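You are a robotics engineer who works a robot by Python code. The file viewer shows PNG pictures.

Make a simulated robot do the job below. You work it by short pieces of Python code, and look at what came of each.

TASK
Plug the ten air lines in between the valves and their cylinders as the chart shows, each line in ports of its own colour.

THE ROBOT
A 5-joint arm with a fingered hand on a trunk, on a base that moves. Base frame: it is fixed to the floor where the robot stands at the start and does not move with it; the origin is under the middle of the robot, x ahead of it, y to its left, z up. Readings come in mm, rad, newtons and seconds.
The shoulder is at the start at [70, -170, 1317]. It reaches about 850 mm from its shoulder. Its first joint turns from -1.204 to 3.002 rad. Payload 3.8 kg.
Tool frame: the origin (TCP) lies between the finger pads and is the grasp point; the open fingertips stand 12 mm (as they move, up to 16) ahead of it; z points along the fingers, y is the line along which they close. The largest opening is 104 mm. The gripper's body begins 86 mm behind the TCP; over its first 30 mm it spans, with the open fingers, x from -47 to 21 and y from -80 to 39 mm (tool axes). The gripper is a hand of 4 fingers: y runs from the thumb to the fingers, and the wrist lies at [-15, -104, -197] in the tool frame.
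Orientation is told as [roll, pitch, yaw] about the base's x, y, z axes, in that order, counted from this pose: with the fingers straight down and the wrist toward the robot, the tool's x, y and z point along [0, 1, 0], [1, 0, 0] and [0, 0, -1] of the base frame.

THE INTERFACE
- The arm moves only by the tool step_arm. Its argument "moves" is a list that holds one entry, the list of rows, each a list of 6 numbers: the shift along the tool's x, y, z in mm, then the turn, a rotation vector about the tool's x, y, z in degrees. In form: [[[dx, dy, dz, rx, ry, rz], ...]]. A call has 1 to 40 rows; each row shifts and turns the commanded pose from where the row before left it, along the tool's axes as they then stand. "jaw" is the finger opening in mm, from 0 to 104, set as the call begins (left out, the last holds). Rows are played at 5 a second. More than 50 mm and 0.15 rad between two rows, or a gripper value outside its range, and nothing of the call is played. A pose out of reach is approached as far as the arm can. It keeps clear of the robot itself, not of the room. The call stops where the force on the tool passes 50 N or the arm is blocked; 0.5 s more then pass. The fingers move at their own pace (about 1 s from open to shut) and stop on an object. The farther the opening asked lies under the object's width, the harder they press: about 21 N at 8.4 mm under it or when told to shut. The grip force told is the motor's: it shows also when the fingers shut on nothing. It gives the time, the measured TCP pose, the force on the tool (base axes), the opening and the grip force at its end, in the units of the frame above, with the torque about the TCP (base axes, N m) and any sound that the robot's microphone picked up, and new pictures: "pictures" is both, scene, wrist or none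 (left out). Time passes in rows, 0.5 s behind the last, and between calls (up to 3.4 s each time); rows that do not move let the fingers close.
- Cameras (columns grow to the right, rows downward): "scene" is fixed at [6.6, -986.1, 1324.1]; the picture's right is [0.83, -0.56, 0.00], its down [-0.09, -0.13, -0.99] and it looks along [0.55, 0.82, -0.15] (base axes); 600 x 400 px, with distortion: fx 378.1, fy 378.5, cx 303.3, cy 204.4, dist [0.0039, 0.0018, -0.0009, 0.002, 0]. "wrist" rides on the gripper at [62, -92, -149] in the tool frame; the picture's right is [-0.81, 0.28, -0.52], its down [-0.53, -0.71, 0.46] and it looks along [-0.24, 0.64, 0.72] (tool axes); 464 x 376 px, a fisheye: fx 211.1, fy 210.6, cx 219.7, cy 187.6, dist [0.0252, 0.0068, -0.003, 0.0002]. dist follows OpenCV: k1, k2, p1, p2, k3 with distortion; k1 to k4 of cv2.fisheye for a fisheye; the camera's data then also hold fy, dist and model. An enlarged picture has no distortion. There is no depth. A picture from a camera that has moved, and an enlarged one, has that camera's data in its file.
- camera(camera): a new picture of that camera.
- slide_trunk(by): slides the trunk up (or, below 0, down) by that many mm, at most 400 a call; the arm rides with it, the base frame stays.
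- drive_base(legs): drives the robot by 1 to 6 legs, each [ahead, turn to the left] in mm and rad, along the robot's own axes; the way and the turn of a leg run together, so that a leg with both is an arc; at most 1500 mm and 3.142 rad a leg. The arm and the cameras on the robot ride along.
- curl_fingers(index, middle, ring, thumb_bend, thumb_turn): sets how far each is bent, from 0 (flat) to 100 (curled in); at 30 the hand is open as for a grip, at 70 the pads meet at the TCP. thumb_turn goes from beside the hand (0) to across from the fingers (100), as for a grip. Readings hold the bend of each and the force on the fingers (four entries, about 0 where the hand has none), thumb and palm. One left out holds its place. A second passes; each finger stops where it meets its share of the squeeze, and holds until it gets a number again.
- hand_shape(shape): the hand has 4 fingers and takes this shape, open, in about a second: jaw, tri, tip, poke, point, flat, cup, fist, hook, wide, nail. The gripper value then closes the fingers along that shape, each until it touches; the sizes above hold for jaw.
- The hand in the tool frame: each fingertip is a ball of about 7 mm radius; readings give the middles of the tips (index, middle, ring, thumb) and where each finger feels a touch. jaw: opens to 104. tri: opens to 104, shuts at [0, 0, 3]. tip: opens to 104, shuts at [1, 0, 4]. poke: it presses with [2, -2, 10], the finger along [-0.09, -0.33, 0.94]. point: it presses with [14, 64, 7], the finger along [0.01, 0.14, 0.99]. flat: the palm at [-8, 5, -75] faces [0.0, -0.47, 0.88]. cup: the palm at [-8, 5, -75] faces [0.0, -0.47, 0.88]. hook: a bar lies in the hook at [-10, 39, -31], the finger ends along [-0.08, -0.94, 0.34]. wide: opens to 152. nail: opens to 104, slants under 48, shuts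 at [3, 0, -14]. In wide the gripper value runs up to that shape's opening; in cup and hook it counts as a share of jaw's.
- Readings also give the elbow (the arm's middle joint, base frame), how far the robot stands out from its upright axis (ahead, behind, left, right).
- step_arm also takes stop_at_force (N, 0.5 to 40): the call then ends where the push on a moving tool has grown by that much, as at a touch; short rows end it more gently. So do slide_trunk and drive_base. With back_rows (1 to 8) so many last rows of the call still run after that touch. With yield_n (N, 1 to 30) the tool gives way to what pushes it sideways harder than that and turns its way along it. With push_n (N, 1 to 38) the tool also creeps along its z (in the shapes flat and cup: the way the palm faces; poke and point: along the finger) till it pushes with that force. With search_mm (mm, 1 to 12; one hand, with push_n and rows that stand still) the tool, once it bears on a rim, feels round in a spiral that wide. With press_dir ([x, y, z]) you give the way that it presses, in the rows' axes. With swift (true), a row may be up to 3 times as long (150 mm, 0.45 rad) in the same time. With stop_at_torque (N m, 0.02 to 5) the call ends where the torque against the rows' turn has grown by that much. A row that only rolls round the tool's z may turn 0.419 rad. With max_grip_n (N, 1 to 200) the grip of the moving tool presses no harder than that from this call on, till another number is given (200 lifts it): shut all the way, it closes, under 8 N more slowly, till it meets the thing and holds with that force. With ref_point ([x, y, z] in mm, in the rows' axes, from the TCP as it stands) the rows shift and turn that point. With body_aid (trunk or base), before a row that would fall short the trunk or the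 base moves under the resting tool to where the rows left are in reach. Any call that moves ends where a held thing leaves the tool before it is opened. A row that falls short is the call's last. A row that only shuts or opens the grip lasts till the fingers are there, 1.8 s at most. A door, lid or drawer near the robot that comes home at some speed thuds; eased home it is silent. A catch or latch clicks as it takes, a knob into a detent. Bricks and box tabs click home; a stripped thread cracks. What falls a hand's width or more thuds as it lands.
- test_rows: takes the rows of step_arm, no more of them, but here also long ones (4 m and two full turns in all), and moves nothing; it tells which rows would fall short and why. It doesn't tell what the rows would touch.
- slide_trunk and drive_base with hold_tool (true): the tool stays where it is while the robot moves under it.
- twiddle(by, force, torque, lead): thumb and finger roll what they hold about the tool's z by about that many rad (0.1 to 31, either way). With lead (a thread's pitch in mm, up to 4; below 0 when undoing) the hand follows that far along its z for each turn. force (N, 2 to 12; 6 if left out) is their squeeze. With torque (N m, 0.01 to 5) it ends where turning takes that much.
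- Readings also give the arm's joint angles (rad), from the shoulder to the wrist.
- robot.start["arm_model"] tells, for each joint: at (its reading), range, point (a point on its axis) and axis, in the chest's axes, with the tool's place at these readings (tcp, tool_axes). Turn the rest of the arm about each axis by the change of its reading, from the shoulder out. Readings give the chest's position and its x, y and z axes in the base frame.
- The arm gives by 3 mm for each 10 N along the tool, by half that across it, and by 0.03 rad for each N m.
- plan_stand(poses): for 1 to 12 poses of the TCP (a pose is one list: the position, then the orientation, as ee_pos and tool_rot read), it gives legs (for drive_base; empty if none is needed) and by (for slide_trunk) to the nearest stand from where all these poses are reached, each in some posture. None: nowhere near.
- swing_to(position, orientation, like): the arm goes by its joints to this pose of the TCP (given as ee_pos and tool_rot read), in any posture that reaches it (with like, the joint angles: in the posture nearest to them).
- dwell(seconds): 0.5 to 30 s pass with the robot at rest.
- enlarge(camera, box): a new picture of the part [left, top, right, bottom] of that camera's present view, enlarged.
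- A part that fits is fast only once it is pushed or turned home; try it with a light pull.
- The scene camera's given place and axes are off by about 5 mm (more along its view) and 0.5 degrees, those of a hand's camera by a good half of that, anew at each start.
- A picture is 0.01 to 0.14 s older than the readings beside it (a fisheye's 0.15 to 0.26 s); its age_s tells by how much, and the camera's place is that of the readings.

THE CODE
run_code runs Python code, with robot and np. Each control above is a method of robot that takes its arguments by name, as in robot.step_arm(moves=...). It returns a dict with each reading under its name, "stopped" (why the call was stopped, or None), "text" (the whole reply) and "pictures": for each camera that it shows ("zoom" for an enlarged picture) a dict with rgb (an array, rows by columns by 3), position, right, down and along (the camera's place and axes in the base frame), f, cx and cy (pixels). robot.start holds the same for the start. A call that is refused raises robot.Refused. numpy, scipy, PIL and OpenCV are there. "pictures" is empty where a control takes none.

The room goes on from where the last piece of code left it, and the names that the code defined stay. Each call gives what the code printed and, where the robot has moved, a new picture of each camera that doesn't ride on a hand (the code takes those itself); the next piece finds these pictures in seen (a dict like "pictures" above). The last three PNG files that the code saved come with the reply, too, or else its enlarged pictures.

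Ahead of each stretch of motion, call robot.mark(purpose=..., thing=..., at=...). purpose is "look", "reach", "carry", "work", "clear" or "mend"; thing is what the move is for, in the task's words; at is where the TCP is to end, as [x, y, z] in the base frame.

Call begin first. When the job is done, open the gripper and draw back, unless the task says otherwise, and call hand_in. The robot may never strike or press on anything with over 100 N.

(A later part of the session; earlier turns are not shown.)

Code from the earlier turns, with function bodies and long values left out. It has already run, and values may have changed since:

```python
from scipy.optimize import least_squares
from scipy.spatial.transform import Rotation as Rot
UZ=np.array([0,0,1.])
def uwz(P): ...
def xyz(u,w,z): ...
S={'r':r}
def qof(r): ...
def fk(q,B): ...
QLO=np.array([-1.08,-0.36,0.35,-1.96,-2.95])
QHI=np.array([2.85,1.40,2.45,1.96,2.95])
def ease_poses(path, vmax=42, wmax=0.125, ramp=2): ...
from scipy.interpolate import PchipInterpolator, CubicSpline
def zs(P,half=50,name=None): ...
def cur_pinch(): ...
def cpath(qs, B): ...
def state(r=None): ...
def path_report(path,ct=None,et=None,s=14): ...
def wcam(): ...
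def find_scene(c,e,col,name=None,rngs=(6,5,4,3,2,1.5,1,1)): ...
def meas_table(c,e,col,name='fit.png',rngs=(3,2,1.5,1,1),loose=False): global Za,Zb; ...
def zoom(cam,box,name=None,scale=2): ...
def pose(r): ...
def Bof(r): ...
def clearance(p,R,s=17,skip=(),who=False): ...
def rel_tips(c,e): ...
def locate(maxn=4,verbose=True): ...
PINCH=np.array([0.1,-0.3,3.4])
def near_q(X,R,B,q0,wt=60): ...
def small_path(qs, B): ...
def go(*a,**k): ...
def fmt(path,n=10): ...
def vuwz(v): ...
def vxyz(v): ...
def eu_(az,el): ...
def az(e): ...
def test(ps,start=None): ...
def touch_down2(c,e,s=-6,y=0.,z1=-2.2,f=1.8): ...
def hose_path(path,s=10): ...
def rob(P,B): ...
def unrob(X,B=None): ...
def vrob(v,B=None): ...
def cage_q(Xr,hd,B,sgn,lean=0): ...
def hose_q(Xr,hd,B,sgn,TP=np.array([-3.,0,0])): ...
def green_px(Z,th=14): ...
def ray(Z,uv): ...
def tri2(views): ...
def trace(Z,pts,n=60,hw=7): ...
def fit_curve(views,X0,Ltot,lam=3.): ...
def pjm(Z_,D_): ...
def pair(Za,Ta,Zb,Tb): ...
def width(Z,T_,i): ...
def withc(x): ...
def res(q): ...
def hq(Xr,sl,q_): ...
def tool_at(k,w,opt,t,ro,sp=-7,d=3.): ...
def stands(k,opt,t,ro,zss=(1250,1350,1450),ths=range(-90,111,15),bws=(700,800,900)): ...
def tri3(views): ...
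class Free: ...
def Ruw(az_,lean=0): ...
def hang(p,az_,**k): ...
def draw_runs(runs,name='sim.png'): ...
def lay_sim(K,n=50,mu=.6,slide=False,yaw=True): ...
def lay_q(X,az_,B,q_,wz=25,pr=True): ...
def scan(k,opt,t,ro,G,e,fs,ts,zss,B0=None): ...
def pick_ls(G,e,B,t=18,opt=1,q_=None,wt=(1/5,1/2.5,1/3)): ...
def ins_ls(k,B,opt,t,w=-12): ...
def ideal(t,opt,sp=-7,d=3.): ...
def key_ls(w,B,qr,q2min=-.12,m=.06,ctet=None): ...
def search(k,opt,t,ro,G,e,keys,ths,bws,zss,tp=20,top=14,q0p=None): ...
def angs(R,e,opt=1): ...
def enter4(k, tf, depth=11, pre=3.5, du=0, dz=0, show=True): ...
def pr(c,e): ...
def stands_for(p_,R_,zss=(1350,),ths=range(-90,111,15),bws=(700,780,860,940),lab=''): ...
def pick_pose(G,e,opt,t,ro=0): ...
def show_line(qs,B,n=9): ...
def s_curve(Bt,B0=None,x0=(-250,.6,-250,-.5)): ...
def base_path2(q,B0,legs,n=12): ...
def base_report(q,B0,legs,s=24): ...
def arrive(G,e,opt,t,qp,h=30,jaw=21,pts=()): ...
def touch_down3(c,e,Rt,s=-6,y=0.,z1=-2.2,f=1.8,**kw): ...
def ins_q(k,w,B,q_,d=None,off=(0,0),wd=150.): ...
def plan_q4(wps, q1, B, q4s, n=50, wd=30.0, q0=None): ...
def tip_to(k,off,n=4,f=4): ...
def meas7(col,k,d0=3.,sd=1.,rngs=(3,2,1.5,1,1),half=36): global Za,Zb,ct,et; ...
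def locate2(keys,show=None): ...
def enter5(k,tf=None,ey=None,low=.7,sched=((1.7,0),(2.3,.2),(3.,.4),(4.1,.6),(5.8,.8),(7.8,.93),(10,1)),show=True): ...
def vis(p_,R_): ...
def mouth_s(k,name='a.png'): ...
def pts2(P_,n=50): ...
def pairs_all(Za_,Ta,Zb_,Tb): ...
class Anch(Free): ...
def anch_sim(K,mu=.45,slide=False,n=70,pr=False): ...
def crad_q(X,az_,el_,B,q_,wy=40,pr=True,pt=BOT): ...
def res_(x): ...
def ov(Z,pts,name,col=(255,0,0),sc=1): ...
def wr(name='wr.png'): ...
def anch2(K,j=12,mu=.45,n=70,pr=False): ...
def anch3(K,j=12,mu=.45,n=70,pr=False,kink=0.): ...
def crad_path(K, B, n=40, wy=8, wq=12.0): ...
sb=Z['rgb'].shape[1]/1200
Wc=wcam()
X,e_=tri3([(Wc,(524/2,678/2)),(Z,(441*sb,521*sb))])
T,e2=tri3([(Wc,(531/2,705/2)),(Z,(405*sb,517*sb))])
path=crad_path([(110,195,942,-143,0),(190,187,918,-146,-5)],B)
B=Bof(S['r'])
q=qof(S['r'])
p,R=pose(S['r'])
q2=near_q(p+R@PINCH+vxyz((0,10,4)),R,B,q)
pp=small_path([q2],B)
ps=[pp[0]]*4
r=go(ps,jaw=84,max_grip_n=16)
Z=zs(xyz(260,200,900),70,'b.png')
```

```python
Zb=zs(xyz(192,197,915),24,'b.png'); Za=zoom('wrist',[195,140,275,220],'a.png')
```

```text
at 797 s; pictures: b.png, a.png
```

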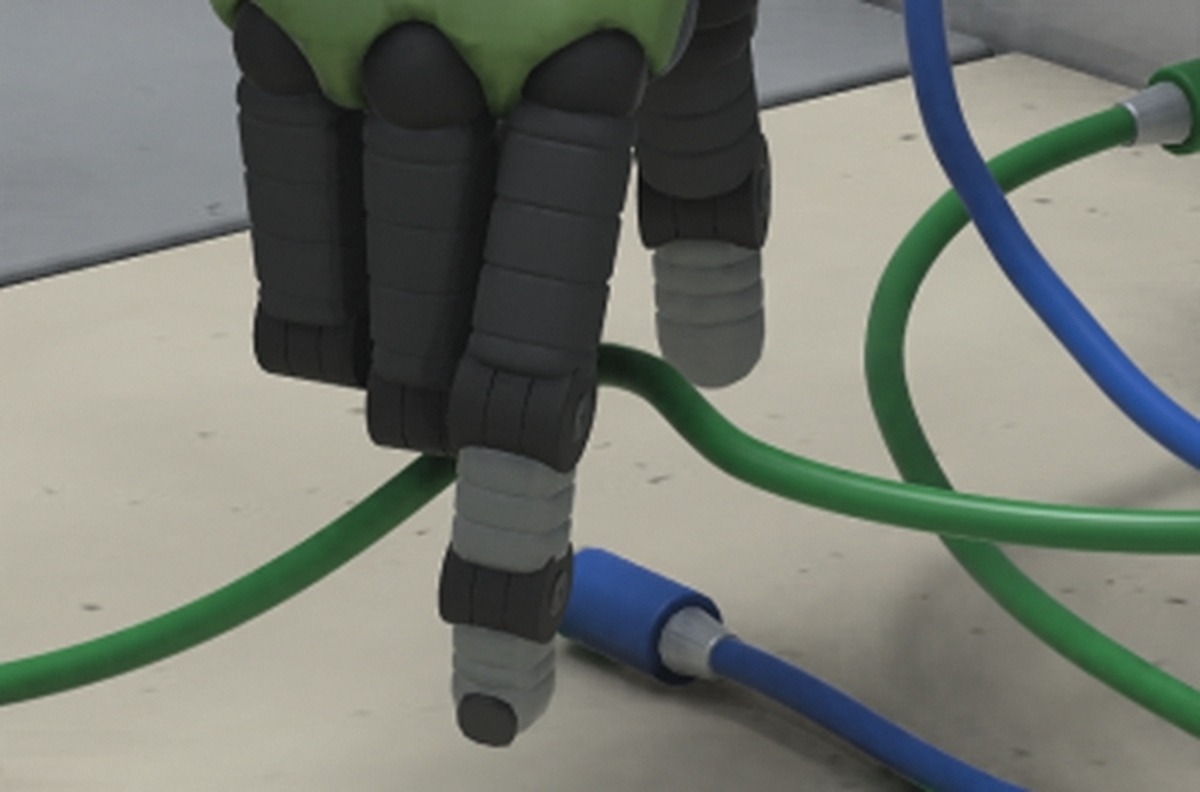

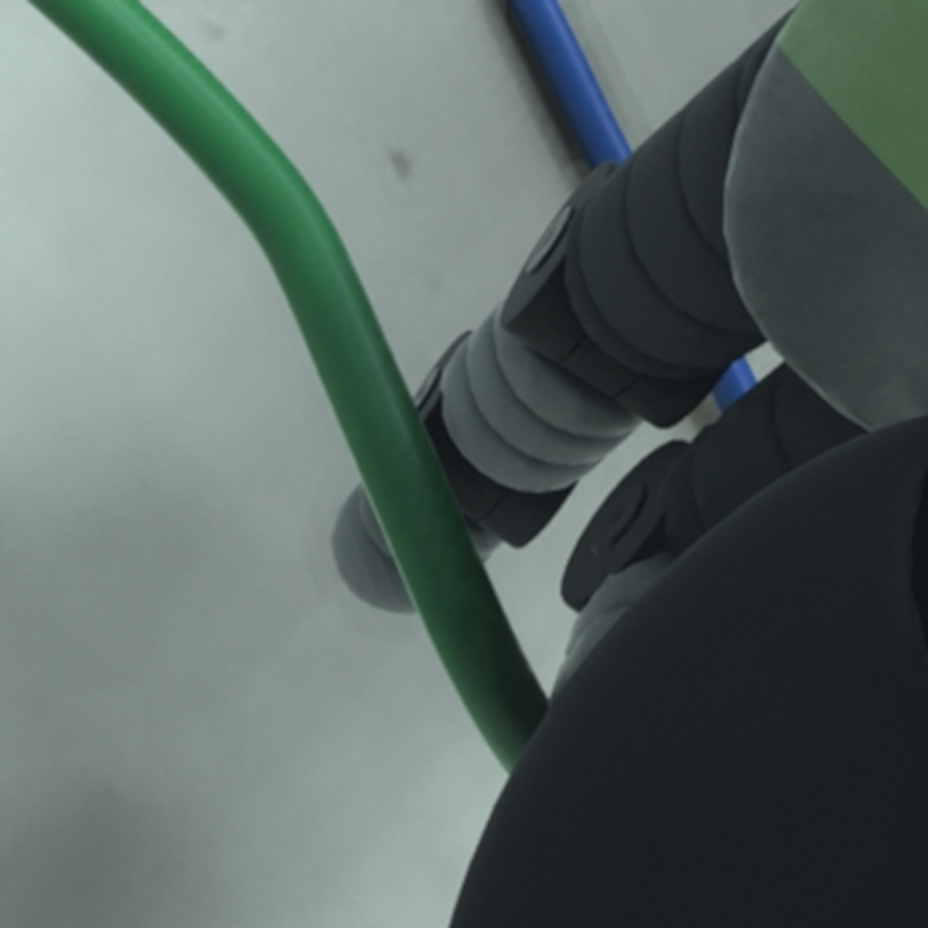

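```python
sb=Z['rgb'].shape[1]/1200
def onz(Z_,uv,z_):
    o,d=ray(Z_,np.array(uv,float)); return uwz(o+d*((z_-o[2])/d[2]))
for nm,uv,z_ in [('gplug',(322,492),856),('gtip',(277,481),856),('cone',(362,503),856),('h1',(410,508),856),('h2',(460,504),860),('L6a',(290,500),852),('L6b',(345,537),852),('L6c',(410,585),852),('L6d',(500,632),852),('L6p',(226,450),856)]:
    print(nm,np.round(onz(Z,np.array(uv)*sb,z_)))
Wc=wcam(); print(np.round(uwz(tri3([(Wc,(600/2,587/2)),(Z,(322*sb,492*sb))])[0])))
p,R=pose(S['r']); IT=np.array(S['r']['fingertips'][0]); print('index',np.round(uwz(p+R@IT)),'thumb',np.round(uwz(p+R@np.array(S['r']['fingertips'][3]))))
print(np.round(onz(Wc,(545/2,508/2),856)),np.round(onz(Wc,(545/2,508/2),866)),np.round(onz(Wc,(565/2,540/2),858)))
```

```text
gplug [343. 286. 856.]
gtip [368. 294. 856.]
cone [320. 281. 856.]
h1 [301. 269. 856.]
h2 [282. 256. 860.]
L6a [353. 296. 852.]
L6b [299. 302. 852.]
L6c [235. 310. 852.]
L6d [170. 311. 852.]
L6p [419. 290. 856.]
[341. 288. 857.]
index [166. 236. 888.] thumb [222. 158. 908.]
[265. 273. 856.] [261. 265. 866.] [291. 275. 858.]
at 797 s; pictures: none, as the robot has not moved
```

```python
def pt_path(K,B,pt,n=40,wy=20,wq=12.,roll=-8):
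    q=qof(S['r']); p,R=fk(q,B); x_=vuwz(R[:,0]); K=np.array([np.r_[uwz(p+R@pt),np.degrees(np.arctan2(x_[1],x_[0])),np.degrees(np.arcsin(x_[2]))]]+[list(k) for k in K],float)
    d=np.r_[0,np.cumsum(np.linalg.norm(np.diff(K[:,:3],axis=0),axis=1)+.5*abs(np.diff(K[:,3])))]; f=PchipInterpolator(d/d[-1],K); Q=[q]; lo=QLO+.03; lo[1]=-.12; hi=QHI-.03
    for s in np.linspace(0,1,n)[1:]:
        k=f(s); h=vxyz(eu_(k[3],k[4])); qq=q
        def res(q): p,R=fk(q,B); return np.r_[p+R@pt-xyz(*k[:3]),(R[:,0]-h)*20,(R[2,1]-np.radians(roll))*wy*s,wq*(q-qq)]
        q=least_squares(res,np.clip(q,lo+.001,hi-.001),bounds=(lo,hi)).x; Q.append(q)
    pt_path.Q=Q=np.array(Q); out=[fk(q,B) for q in Q]; pm,Rm=pose(S['r']); dp=pm-out[0][0]; dR=Rot.from_matrix(Rm@out[0][1].T).as_rotvec()
    for q,(p,R) in list(zip(Q,out))[::max(1,n//8)]+[(Q[-1],out[-1])]:
        x_=vuwz(R[:,0]); print('  ',np.round(uwz(p+R@pt)),'az',round(np.degrees(np.arctan2(x_[1],x_[0]))),'el',round(np.degrees(np.arcsin(x_[2]))),'roll',round(np.degrees(np.arcsin(R[2,1]))),np.round(q,2))
    return [(a+dp*(1-i/(n-1)),Rot.from_rotvec(dR*(1-i/(n-1))).as_matrix()@b) for i,(a,b) in enumerate(out)]
locate(); B=Bof(S['r'])
path=pt_path([(220,268,880,-138,0),(266,282,865,-135,0),(277,252,862,-135,0),(290,205,862,-135,0)],B,IT)
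TT=np.array(S['r']['fingertips'][3]); print([np.round(uwz(p+R@TT)).tolist() for p,R in path[::8]+[path[-1]]])
ps=ease_poses(path,vmax=14,wmax=.1); print(len(ps),test(ps))
```

```text
locate [] corr(u,w,z) [ 0.33 -2.46  1.32] res None read- [ 0.6  0.2 -0.3] fk- [1.8 0.4 1.6]
   [166. 234. 890.] az -144 el 0 roll -11 [ 0.64  0.14  0.63 -1.71  2.87]
   [186. 249. 887.] az -142 el -2 roll -11 [ 0.62  0.11  0.65 -1.73  2.87]
   [207. 262. 883.] az -141 el -3 roll -12 [ 0.59  0.07  0.71 -1.75  2.86]
   [229. 271. 878.] az -139 el -4 roll -14 [ 0.55  0.04  0.78 -1.74  2.86]
   [254. 280. 869.] az -138 el -6 roll -16 [ 0.53  0.    0.79 -1.7   2.86]
   [270. 278. 864.] az -137 el -6 roll -17 [ 0.57 -0.02  0.72 -1.65  2.87]
   [278. 250. 862.] az -137 el -5 roll -20 [ 0.66 -0.01  0.56 -1.53  2.86]
   [285. 225. 862.] az -136 el -4 roll -23 [ 0.76 -0.    0.38 -1.4   2.84]
   [290. 205. 862.] az -136 el -3 roll -27 [ 0.77  0.01  0.38 -1.33  2.83]
[[222.0, 155.0, 909.0], [257.0, 180.0, 904.0], [294.0, 200.0, 901.0], [328.0, 209.0, 894.0], [340.0, 171.0, 898.0], [348.0, 141.0, 907.0]]
16 every row is in reach
fingertips at the last pose, as now bent (base frame): [[635.0, 200.0, 861.0], [646.0, 222.0, 931.0], [634.0, 230.0, 941.0], [693.0, 265.0, 906.0]]
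at 797 s; pictures: scene
```

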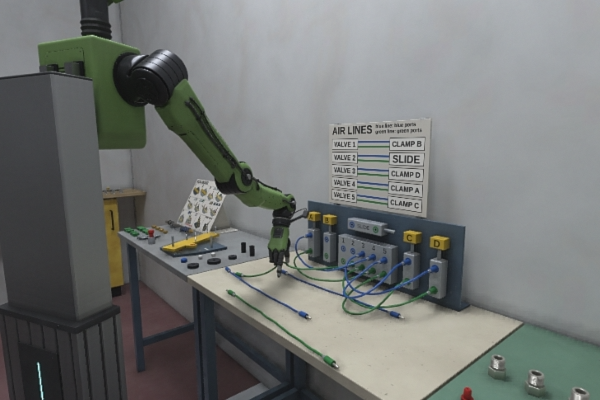

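```python
cl=np.array([clearance(p,R,60) for p,R in path]); print(cl.min(0)); assert cl[:,0].min()>30
r=go(ps); print(r['stopped']); state(); Z=zs(xyz(300,220,880),60,'b.png'); wr()
```

```text
[83.23 20.56 99.  ]
t 801.0 stop: None uwz [318.02 175.33 886.19] F(u,w,z) [-0.53 -0.24 -0.4 ] w 80.9 gf 0.1 q [ 0.78  0.01  0.35 -1.32  2.84] zs 1480.1 {}
   err(u,w,z) [-0.18  0.95 -1.21] deg [-0.24  0.24 -0.25] 16 rows
None
   tips [-0.1, 48.8, 3.6] [0.0, -49.7, 2.8] ff [0.0, 0.0, 0.0, 0.0, 0.0, 0.0] bend [37.0, 93.0, 95.0, 39.0, 98.0] touch None T [0.0, 0.01, 0.0]
at 801 s; pictures: scene, b.png, wr.png
```

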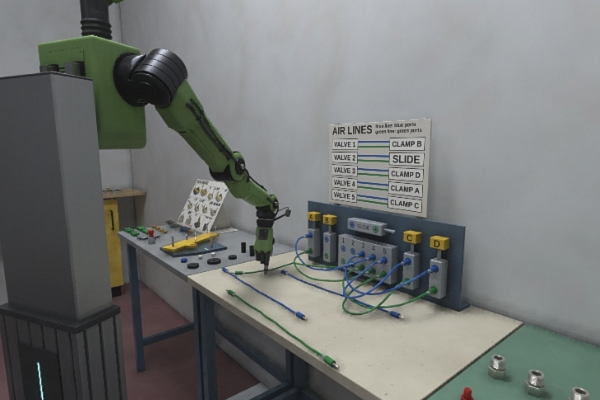

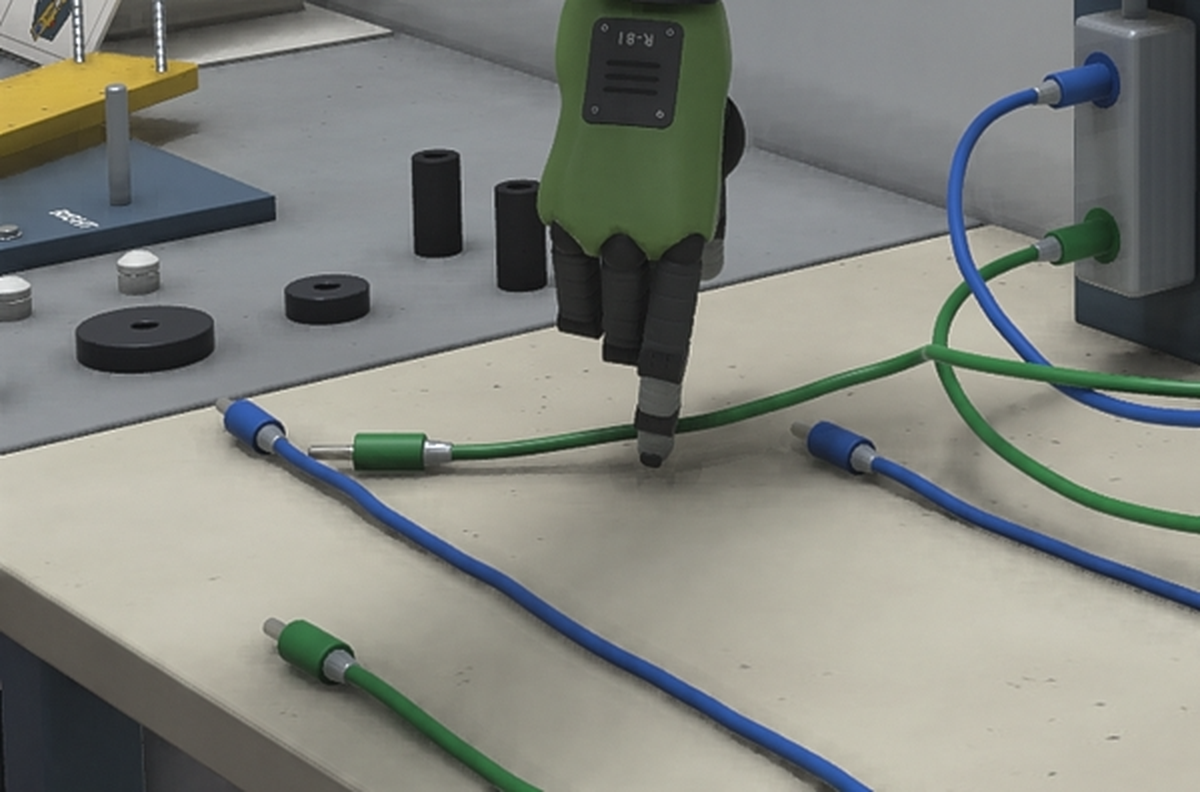

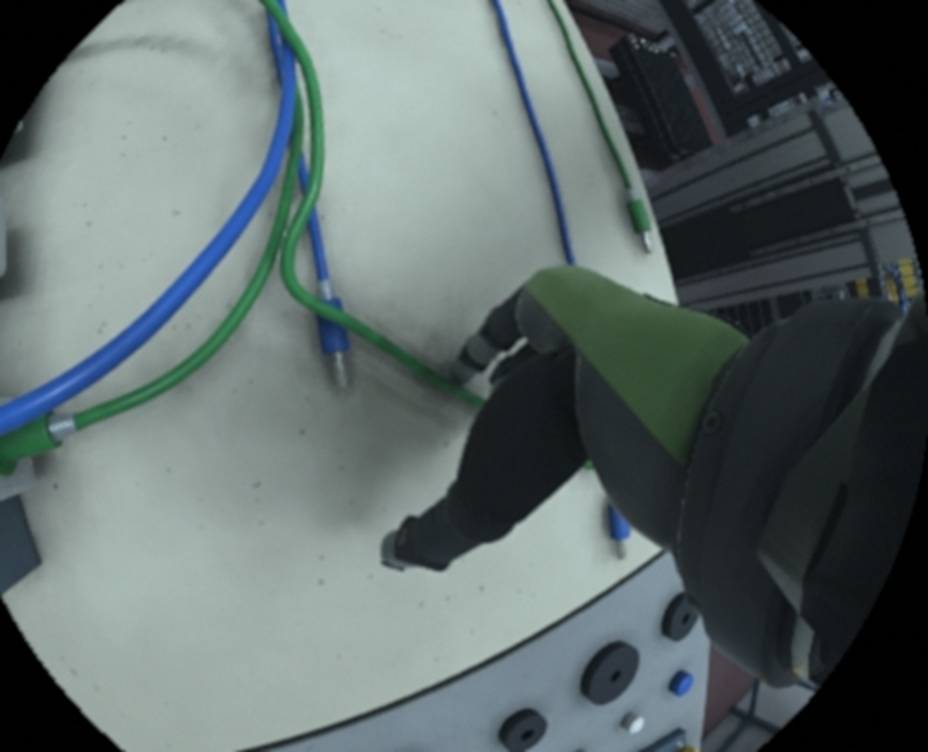

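```python
Z=zs(xyz(350,270,856),24,'b.png'); sb=Z['rgb'].shape[1]/1200
```

```text
at 801 s; pictures: b.png
```

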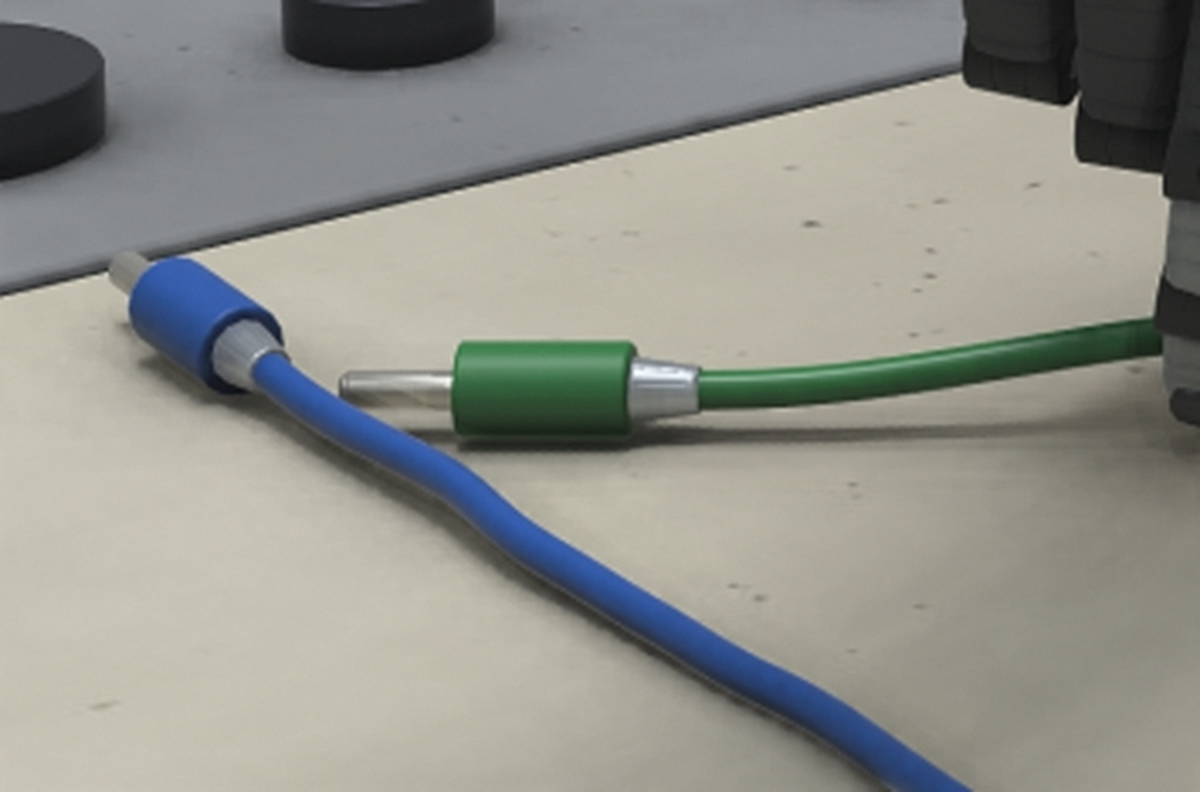

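```python
c=xyz(*onz(Z,np.array([545,388])*sb,856.1)); T=xyz(*onz(Z,np.array([342,388])*sb,856.1)); e=(T-c)/np.linalg.norm(T-c); print(uwz(c),vuwz(e),np.linalg.norm(T-c))
c,e,_=find_scene(c,e,'g',name='a.png'); print(uwz(c),np.degrees(np.arctan2(*vuwz(e)[1::-1])))
L6=np.array([onz(Z,np.array(uv)*sb,852.1) for uv in [(300,395),(440,472),(520,540),(700,665),(800,705),(930,790)]]); print(np.round(L6))
a_=np.cross(UZ,e); print('L6 in plug frame (s,y)',np.round([[(xyz(*h)-c)@e,(xyz(*h)-c)@a_] for h in L6]).tolist(),vuwz(a_))
B=Bof(S['r'])
for t_ in (10,15,20):
    qp,an,co=pick_ls(c+UZ-6*e,e,B,t_,1); print(t_,qp,an,co)
```

```text
[357.21 276.94 856.1 ] [0.66 0.75 0.  ] 30.491991829020968
  fit c [554.67 259.3  856.03] uwz [357.8  276.27 856.03] e(u,w,z) [0.672, 0.741, -0.004] n [77] med 0.1 sd [0.39 0.89 0.32 1.17 0.42]
[357.8  276.27 856.03] 47.800780133395136
[[389. 301. 852.]
 [345. 302. 852.]
 [313. 308. 852.]
 [253. 314. 852.]
 [231. 312. 852.]
 [193. 315. 852.]]
L6 in plug frame (s,y) [[39.0, -7.0], [11.0, 26.0], [-7.0, 55.0], [-42.0, 103.0], [-59.0, 118.0], [-82.0, 148.0]] [-0.74  0.67  0.  ]
10 [ 0.1  -0.08  1.2  -0.67 -0.04] [-18.38   3.24  -0.8 ] 10.458048848826458
15 [ 0.09 -0.07  1.2  -0.64  0.07] [-23.45   6.72   0.05] 16.49557859095777
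20 [ 0.07 -0.07  1.21 -0.59  0.18] [-28.6   10.54   1.2 ] 23.619918714758942
at 801 s; pictures: a.png
```

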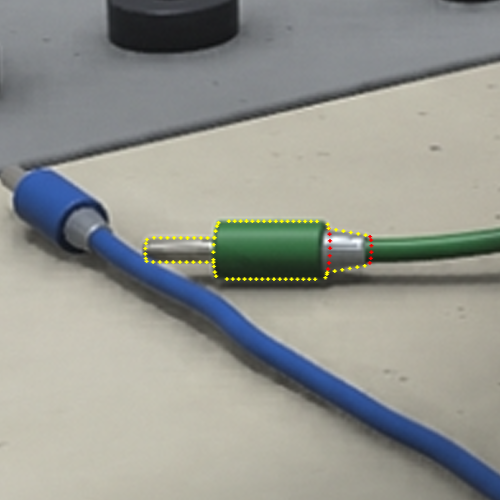

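```python
for u_,w_,az_ in [(388,243,33),(405,222,25),(410,200,15),(400,215,10),(410,185,5)]:
    qp,an,co=pick_ls(xyz(u_,w_,857),vxyz(eu_(az_,0)),B,15,1); print(u_,w_,az_,qp,an,round(co,1))
path=pt_path([(318,262,864,-135,0),(347,288,863,-135,0),(378,262,862,-135,0),(405,228,862,-135,0),(415,205,862,-135,0)],B,IT)
```

```text
388 243 33 [ 0.22 -0.09  1.01 -0.56  0.17] [-12.26  10.85   0.41] 4.4
405 222 25 [ 0.32 -0.09  0.86 -0.5   0.22] [-6.41 12.89  0.35] 1.2
410 200 15 [ 0.41 -0.08  0.71 -0.43  0.31] [ 0.02 15.01 -0.  ] 0.0
400 215 10 [ 0.32 -0.08  0.84 -0.48  0.33] [ 3.42 16.07 -0.33] 0.3
410 185 5 [ 0.48 -0.07  0.59 -0.38  0.39] [ 6.48 16.98 -0.77] 1.2
   [290. 207. 861.] az -136 el -3 roll -26 [ 0.78  0.    0.35 -1.32  2.84]
   [300. 232. 863.] az -136 el -5 roll -23 [ 0.76 -0.02  0.38 -1.4   2.86]
   [313. 255. 864.] az -137 el -6 roll -21 [ 0.76 -0.05  0.38 -1.44  2.89]
   [331. 278. 864.] az -137 el -8 roll -19 [ 0.75 -0.09  0.38 -1.46  2.92]
   [352. 287. 863.] az -136 el -9 roll -20 [ 0.75 -0.12  0.38 -1.45  2.92]
   [367. 264. 861.] az -135 el -8 roll -28 [ 0.66 -0.12  0.57 -1.42  2.9 ]
   [381. 241. 861.] az -132 el -7 roll -33 [ 0.68 -0.12  0.55 -1.33  2.85]
   [395. 218. 861.] az -129 el -5 roll -38 [ 0.71 -0.12  0.49 -1.21  2.81]
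   [406. 200. 861.] az -130 el -4 roll -42 [ 0.75 -0.12  0.42 -1.11  2.83]
at 801 s; pictures: none, as the robot has not moved
```

```python
G=c+UZ-6*e
keys=[(340,262,900,35,0),(250,225,990,-10,10),(100,150,1060,-60,10),(-20,80,1065,-85,0)]
for ro in (0,10,20):
    print('roll',ro); search('Sg',1,12,ro,G,e,keys,range(0,81,10),(720,770,830),(1476,),tp=13,top=5)
print(np.round(uwz(np.r_[B[:2],0])[:2]),np.degrees(B[2]))
```

```text
roll 0
4.0 1476 770 60 -10 [ 0.43  0.73  0.97 -1.72  2.15] [5. 0. 0. 1.] [-11.  10.   2.] [ 0.38  0.06  0.79 -0.47  0.35]
4.5 1476 720 60 -47 [ 0.33  0.67  1.23 -1.9   2.24] [13.  0.  0.  0.] [-6. 11.  1.] [ 0.39 -0.03  0.77 -0.48  0.27]
4.6 1476 720 50 71 [ 0.29  0.69  1.28 -1.81  2.12] [6. 0. 0. 3.] [-11.   9.   0.] [ 0.14 -0.06  1.14 -0.61  0.16]
8.6 1476 770 50 118 [ 0.42  0.75  0.98 -1.61  2.02] [0. 0. 0. 4.] [-17.   8.   2.] [ 0.13  0.04  1.14 -0.59  0.28]
13.2 1476 720 40 201 [ 0.32  0.72  1.2  -1.64  1.95] [ 0.  0.  0. 11.] [-19.   6.   0.] [-0.05 -0.05  1.37 -0.66  0.11]
roll 10
3.2 1476 770 50 7 [ 0.55  0.61  0.98 -1.65  2.06] [0. 0. 0. 2.] [-10.  10.   0.] [ 0.47 -0.07  0.64 -0.44  0.17]
10.1 1476 770 40 137 [ 0.59  0.62  0.91 -1.53  1.89] [0. 0. 0. 9.] [-17.   7.   0.] [ 0.2  -0.08  1.06 -0.61  0.08]
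18.1 1476 720 50 -25 [ 0.42  0.56  1.26 -1.82  2.15] [6. 0. 0. 0.] [-15.  16. -11.] [ 0.55 -0.13  0.52 -0.56  0.36]
45.5 1476 720 30 217 [ 0.5   0.57  1.1  -1.56  1.8 ] [0. 0. 0. 5.] [-32.  13. -17.] [ 0.13 -0.13  1.22 -0.97  0.23]
149.6 1476 720 40 90 [ 0.42  0.56  1.25 -1.73  1.99] [ 0.  0.  0. 10.] [-38.  13. -32.] [ 0.47 -0.13  0.72 -1.02  0.59]
roll 20
710.9 1476 770 30 138 [ 0.77  0.45  0.76 -1.44  1.78] [ 0.  0.  0. 46.] [-59.  14. -34.] [ 0.63 -0.13  0.42 -0.88  0.81]
954.9 1476 770 40 10 [ 0.69  0.45  0.9  -1.57  1.97] [ 0.  0.  0. 49.] [-47.  31. -16.] [ 0.59 -0.13  0.38 -0.37  0.86]
1189.9 1476 770 50 -103 [ 0.7   0.46  0.87 -1.61  2.13] [ 0.  0.  0. 17.] [-25.  28.   3.] [ 0.6  -0.13  0.38 -0.16  0.54]
2894.3 1476 720 20 214 [ 0.69  0.4   0.94 -1.5   1.68] [ 0.  0.  1. 96.] [-80.  -1. -46.] [ 0.53 -0.13  0.58 -1.23  0.87]
2940.6 1476 720 50 -125 [ 0.56  0.41  1.16 -1.77  2.2 ] [ 2.  0.  0. 73.] [-38.  37. -10.] [ 0.6  -0.13  0.38 -0.25  0.9 ]
[215. 762.] 33.51844290580858
at 801 s; pictures: none, as the robot has not moved
```

```python
path=pt_path([(313,256,863,-135,0),(341,285,862,-135,-5),(366,264,861,-133,-5),(381,241,861,-131,-5),(394,217,861,-129,-5)],B,IT,wy=8)
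cl=np.array([clearance(p,R,60) for p,R in path]); print(cl.min(0))
ps=ease_poses(path,vmax=14,wmax=.1); print(len(ps),test(ps))
```

```text
[290. 207. 861.] az -136 el -3 roll -26 [ 0.78  0.    0.35 -1.32  2.84]
   [298. 229. 862.] az -136 el -5 roll -23 [ 0.76 -0.02  0.38 -1.39  2.86]
   [309. 250. 863.] az -137 el -6 roll -21 [ 0.75 -0.04  0.39 -1.43  2.88]
   [323. 271. 863.] az -137 el -7 roll -19 [ 0.75 -0.08  0.38 -1.46  2.9 ]
   [341. 285. 862.] az -136 el -9 roll -19 [ 0.74 -0.11  0.38 -1.46  2.91]
   [359. 272. 861.] az -135 el -8 roll -24 [ 0.75 -0.12  0.38 -1.39  2.9 ]
   [373. 253. 861.] az -132 el -7 roll -29 [ 0.75 -0.12  0.41 -1.33  2.87]
   [385. 233. 861.] az -131 el -6 roll -33 [ 0.76 -0.12  0.4  -1.25  2.84]
   [394. 217. 861.] az -129 el -5 roll -37 [ 0.77 -0.12  0.38 -1.18  2.81]
[89.46 16.76 99.  ]
15 every row is in reach
fingertips at the last pose, as now bent (base frame): [[613.0, 302.0, 862.0], [617.0, 312.0, 935.0], [603.0, 318.0, 945.0], [660.0, 364.0, 923.0]]
at 801 s; pictures: scene
```

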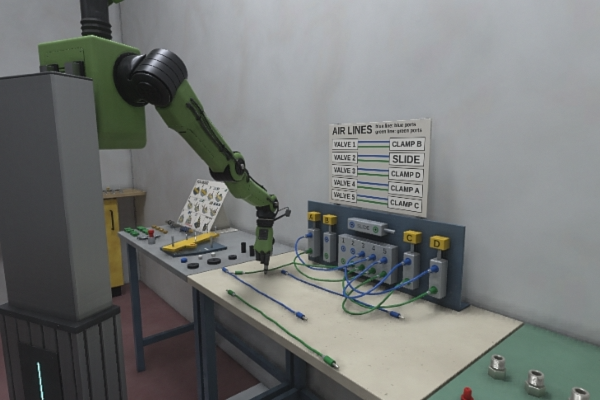

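```python
r=go(ps); print(r['stopped']); state(); Z=zs(xyz(340,220,870),50,'b.png'); wr()
```

```text
t 804.2 stop: None uwz [422.89 191.7  891.69] F(u,w,z) [ 0.16 -0.42  0.5 ] w 84.0 gf 0.2 q [ 0.74 -0.12  0.42 -1.19  2.81] zs 1480.1 {}
   err(u,w,z) [ 2.39  0.12 -1.62] deg [ 0.34 -0.31 -0.05] 15 rows
None
   tips [-0.1, 48.8, 3.6] [0.0, -49.7, 2.8] ff [0.1, 0.1, 0.0, 0.0, 0.0, 0.0] bend [37.0, 93.0, 95.0, 39.0, 98.0] touch None T [0.01, -0.01, -0.01]
at 804 s; pictures: scene, b.png, wr.png
```

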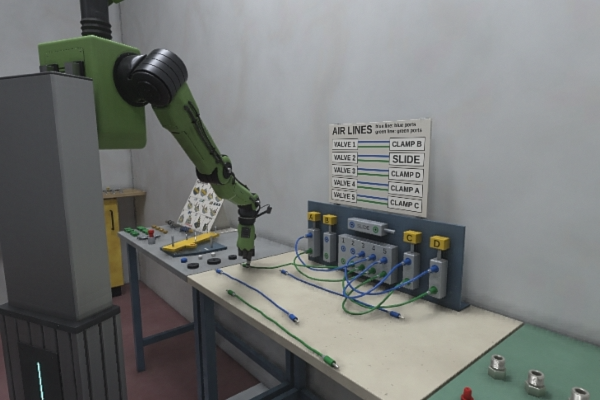

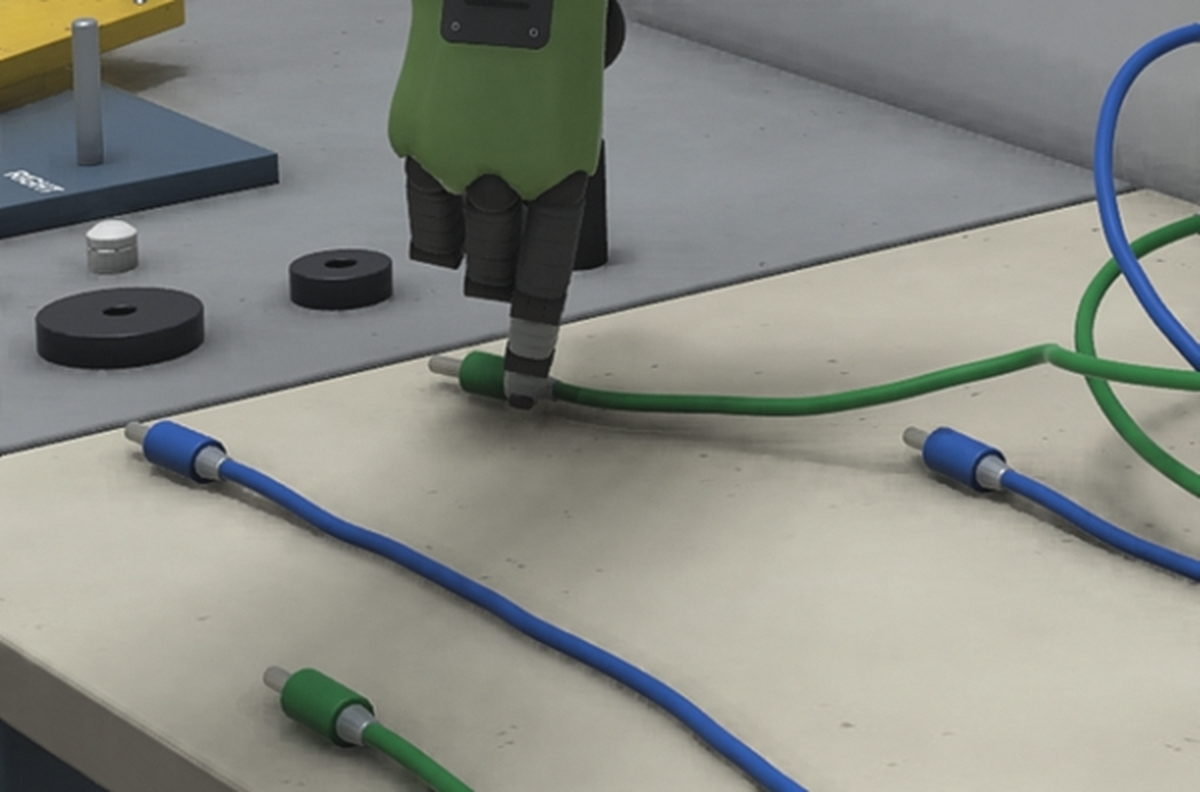

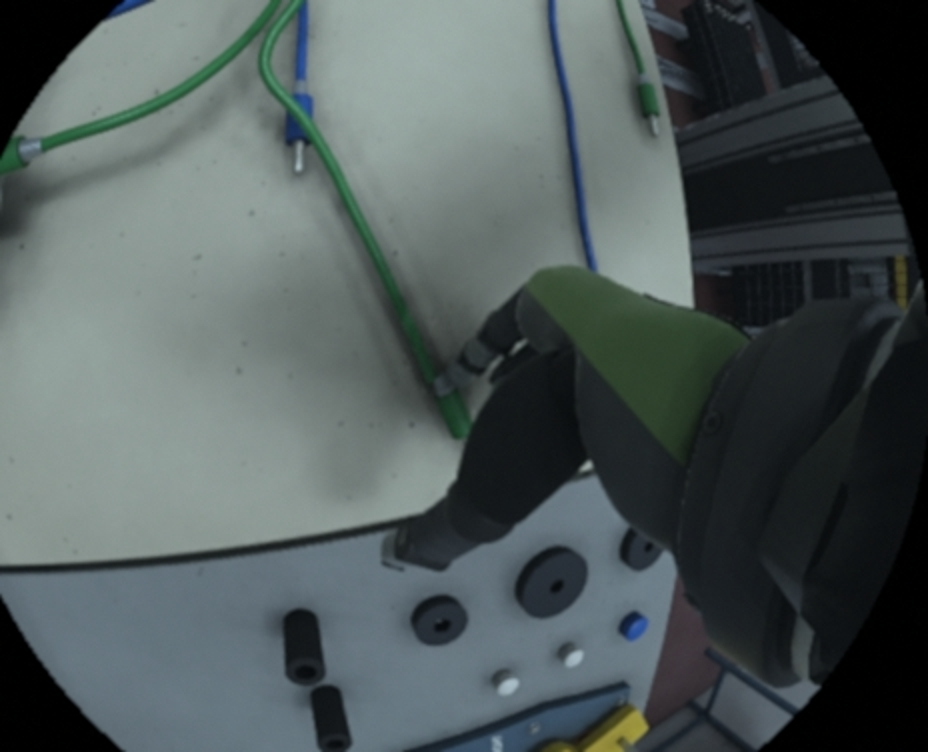

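```python
sb=Z['rgb'].shape[1]/1200; Wc=wcam()
c=xyz(*onz(Z,np.array([488,376])*sb,856.1)); T=xyz(*onz(Z,np.array([431,363])*sb,856.1)); e=(T-c)/np.linalg.norm(T-c); print(uwz(c),vuwz(e),np.linalg.norm(T-c), onz(Wc,(455/2,415/2),856.1))
B=Bof(S['r']); G=c-6*e
qp,an,co=pick_ls(G+UZ,e,B,15,1); print(qp,an)
qh=near_q(G+30*UZ,fk(qp,B)[1],B,qp); q0_=qof(S['r'])
q1_=near_q(cur_pinch()+vxyz((-8,8,30)),pose(S['r'])[1],B,q0_); print(q0_,q1_,qh)
qm=(q1_+qh)/2; qm=near_q(xyz(415,205,935),fk(qm,B)[1],B,qm)
path=cpath([q0_,q1_,qm,qh],B); fmt(path); path_report(path,s=50); print([np.round(uwz(p+R@IT)).astype(int).tolist() for p,R in path[::12]])
ps=ease_poses(path,vmax=36,wmax=.135); print(len(ps),test(ps))
```

```text
[417.58 214.84 856.1 ] [0.96 0.28 0.  ] 25.207316344811915 [418.97 212.44 856.1 ]
[ 0.35 -0.09  0.81 -0.48  0.29] [-0.26 14.92  0.02]
[ 0.74 -0.12  0.42 -1.19  2.81] [ 0.59 -0.12  0.82 -1.44  2.8 ] [ 0.3  -0.09  1.01 -0.62  0.28]
    [[414, 194, 903], [410, 199, 922], [406, 202, 933], [408, 200, 936], [413, 198, 939], [415, 202, 938], [416, 209, 929], [416, 214, 920], [414, 215, 910], [413, 214, 899], [412, 213, 886]]
min clr wall 134 table 18 plugs 99
[[397, 217, 859], [392, 222, 880], [389, 225, 889], [389, 215, 889], [392, 197, 891], [397, 184, 893], [403, 180, 888], [410, 176, 884], [416, 172, 881], [422, 169, 876]]
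23 every row is in reach
fingertips at the last pose, as now bent (base frame): [[660.0, 339.0, 871.0], [619.0, 298.0, 918.0], [623.0, 281.0, 923.0], [568.0, 301.0, 872.0]]
at 804 s; pictures: scene
```

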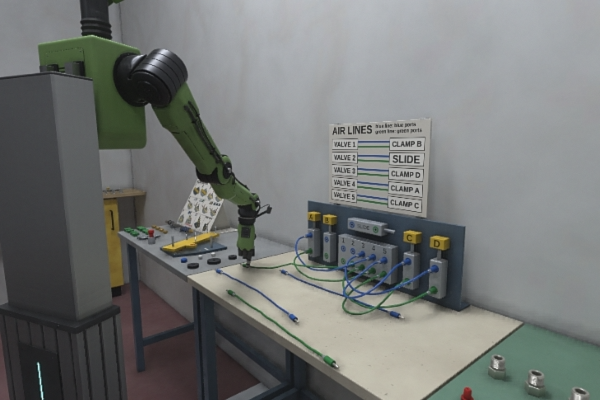

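```python
robot.mark(purpose='reach',thing='free plug of the green air line of valve 2',at=[float(x) for x in G])
r=go(ps[:4]); assert r['stopped'] is None
r=go(ps[4:],jaw=21,start=ps[3],check=False); print(r['stopped']); locate()
c,e=meas_table(c,e,'g',rngs=(6,5,4,3,2,1.5,1,1)); print(rel_tips(c,e).round(1))
```

```text
t 805.5 stop: None uwz [416.81 196.95 927.33] F(u,w,z) [-0.78 -0.72  0.  ] w 84.0 gf 0.0 q [ 0.52 -0.11  0.96 -1.39  2.55] zs 1480.1 {}
   err(u,w,z) [-1.45 -1.03  1.43] deg [0.06 0.01 0.01] 4 rows
t 809.8 stop: None uwz [410.42 211.25 874.62] F(u,w,z) [ 0.31  0.07 -1.1 ] w 20.4 gf 0.0 q [ 0.3  -0.09  1.01 -0.63  0.28] zs 1480.1 {}
   err(u,w,z) [-2.62 -1.95  2.5 ] deg [-0.19  0.08  0.19] 19 rows
None
   locate [] corr(u,w,z) [ 0.29 -0.89  1.2 ] res None read- [ 1.4 -0.2  0.1] fk- [-0.5  0.6  1.1]
  fit c [611.1  317.92 855.3 ] uwz [409.91 213.77 855.3 ] e(u,w,z) [0.948, 0.317, 0.025] n [61, 40] med 0.08 sd [0.24 0.16 0.13 0.43 0.28]
[[ -1.  -20.5  35.3]
 [ -0.1  14.7  35.9]]
at 810 s; pictures: scene, fit.png
```

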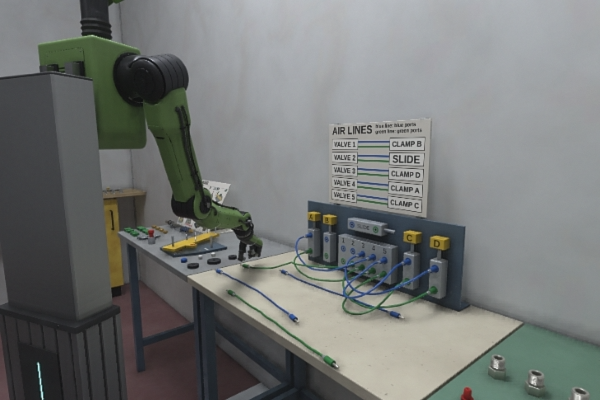

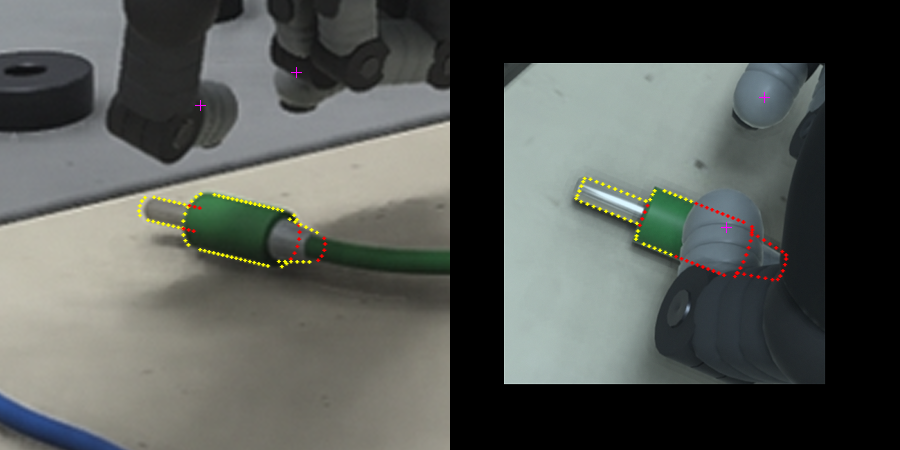

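```python
T=touch_down2(c,e,s=-6); c,e=meas_table(c,e,'g',rngs=(4,3,2,1.5,1,1)); print(rel_tips(c,e).round(1))
```

```text
t 812.1 stop: stopped in row 9: the force on the tool changed by as much as was asked; the commanded pose now lies on the row's line, as far along as the tool got uwz [405.18 212.3  841.16] F(u,w,z) [0.23 0.28 0.7 ] w 21.2 gf 0.1 q [ 0.35 -0.08  0.81 -0.48  0.29] zs 1480.1 {}
   err(u,w,z) [-0.17  0.72  2.49] deg [-0.01  0.21 -0.14] 13 rows
   tips [3.0, 17.0, -14.5] [2.2, -18.8, -15.5] ff [0.0, 0.0, 0.1, 0.1, 0.5, 0.0] bend [72.0, 93.0, 95.0, 50.0, 100.0] touch [None, None, None, [-1.4, -21.2, -8.9]] T [-0.03, -0.02, 0.0]
   locate [] corr(u,w,z) [ 0.53 -0.23  1.79] res None read- [-0.1 -0.8  0.1] fk- [0.3 1.4 1.7]
   tips [[-6.0, -17.3, 2.5], [-5.3, 18.5, 3.4]]
  fit c [612.16 318.69 854.76] uwz [410.56 212.63 854.76] e(u,w,z) [0.957, 0.29, 0.007] n [28, 67] med 0.06 sd [0.11 0.07 0.1  0.28 0.29]
[[ -5.8 -16.2   3. ]
 [ -6.2  19.6   3.9]]
at 812 s; pictures: scene, fit.png
```

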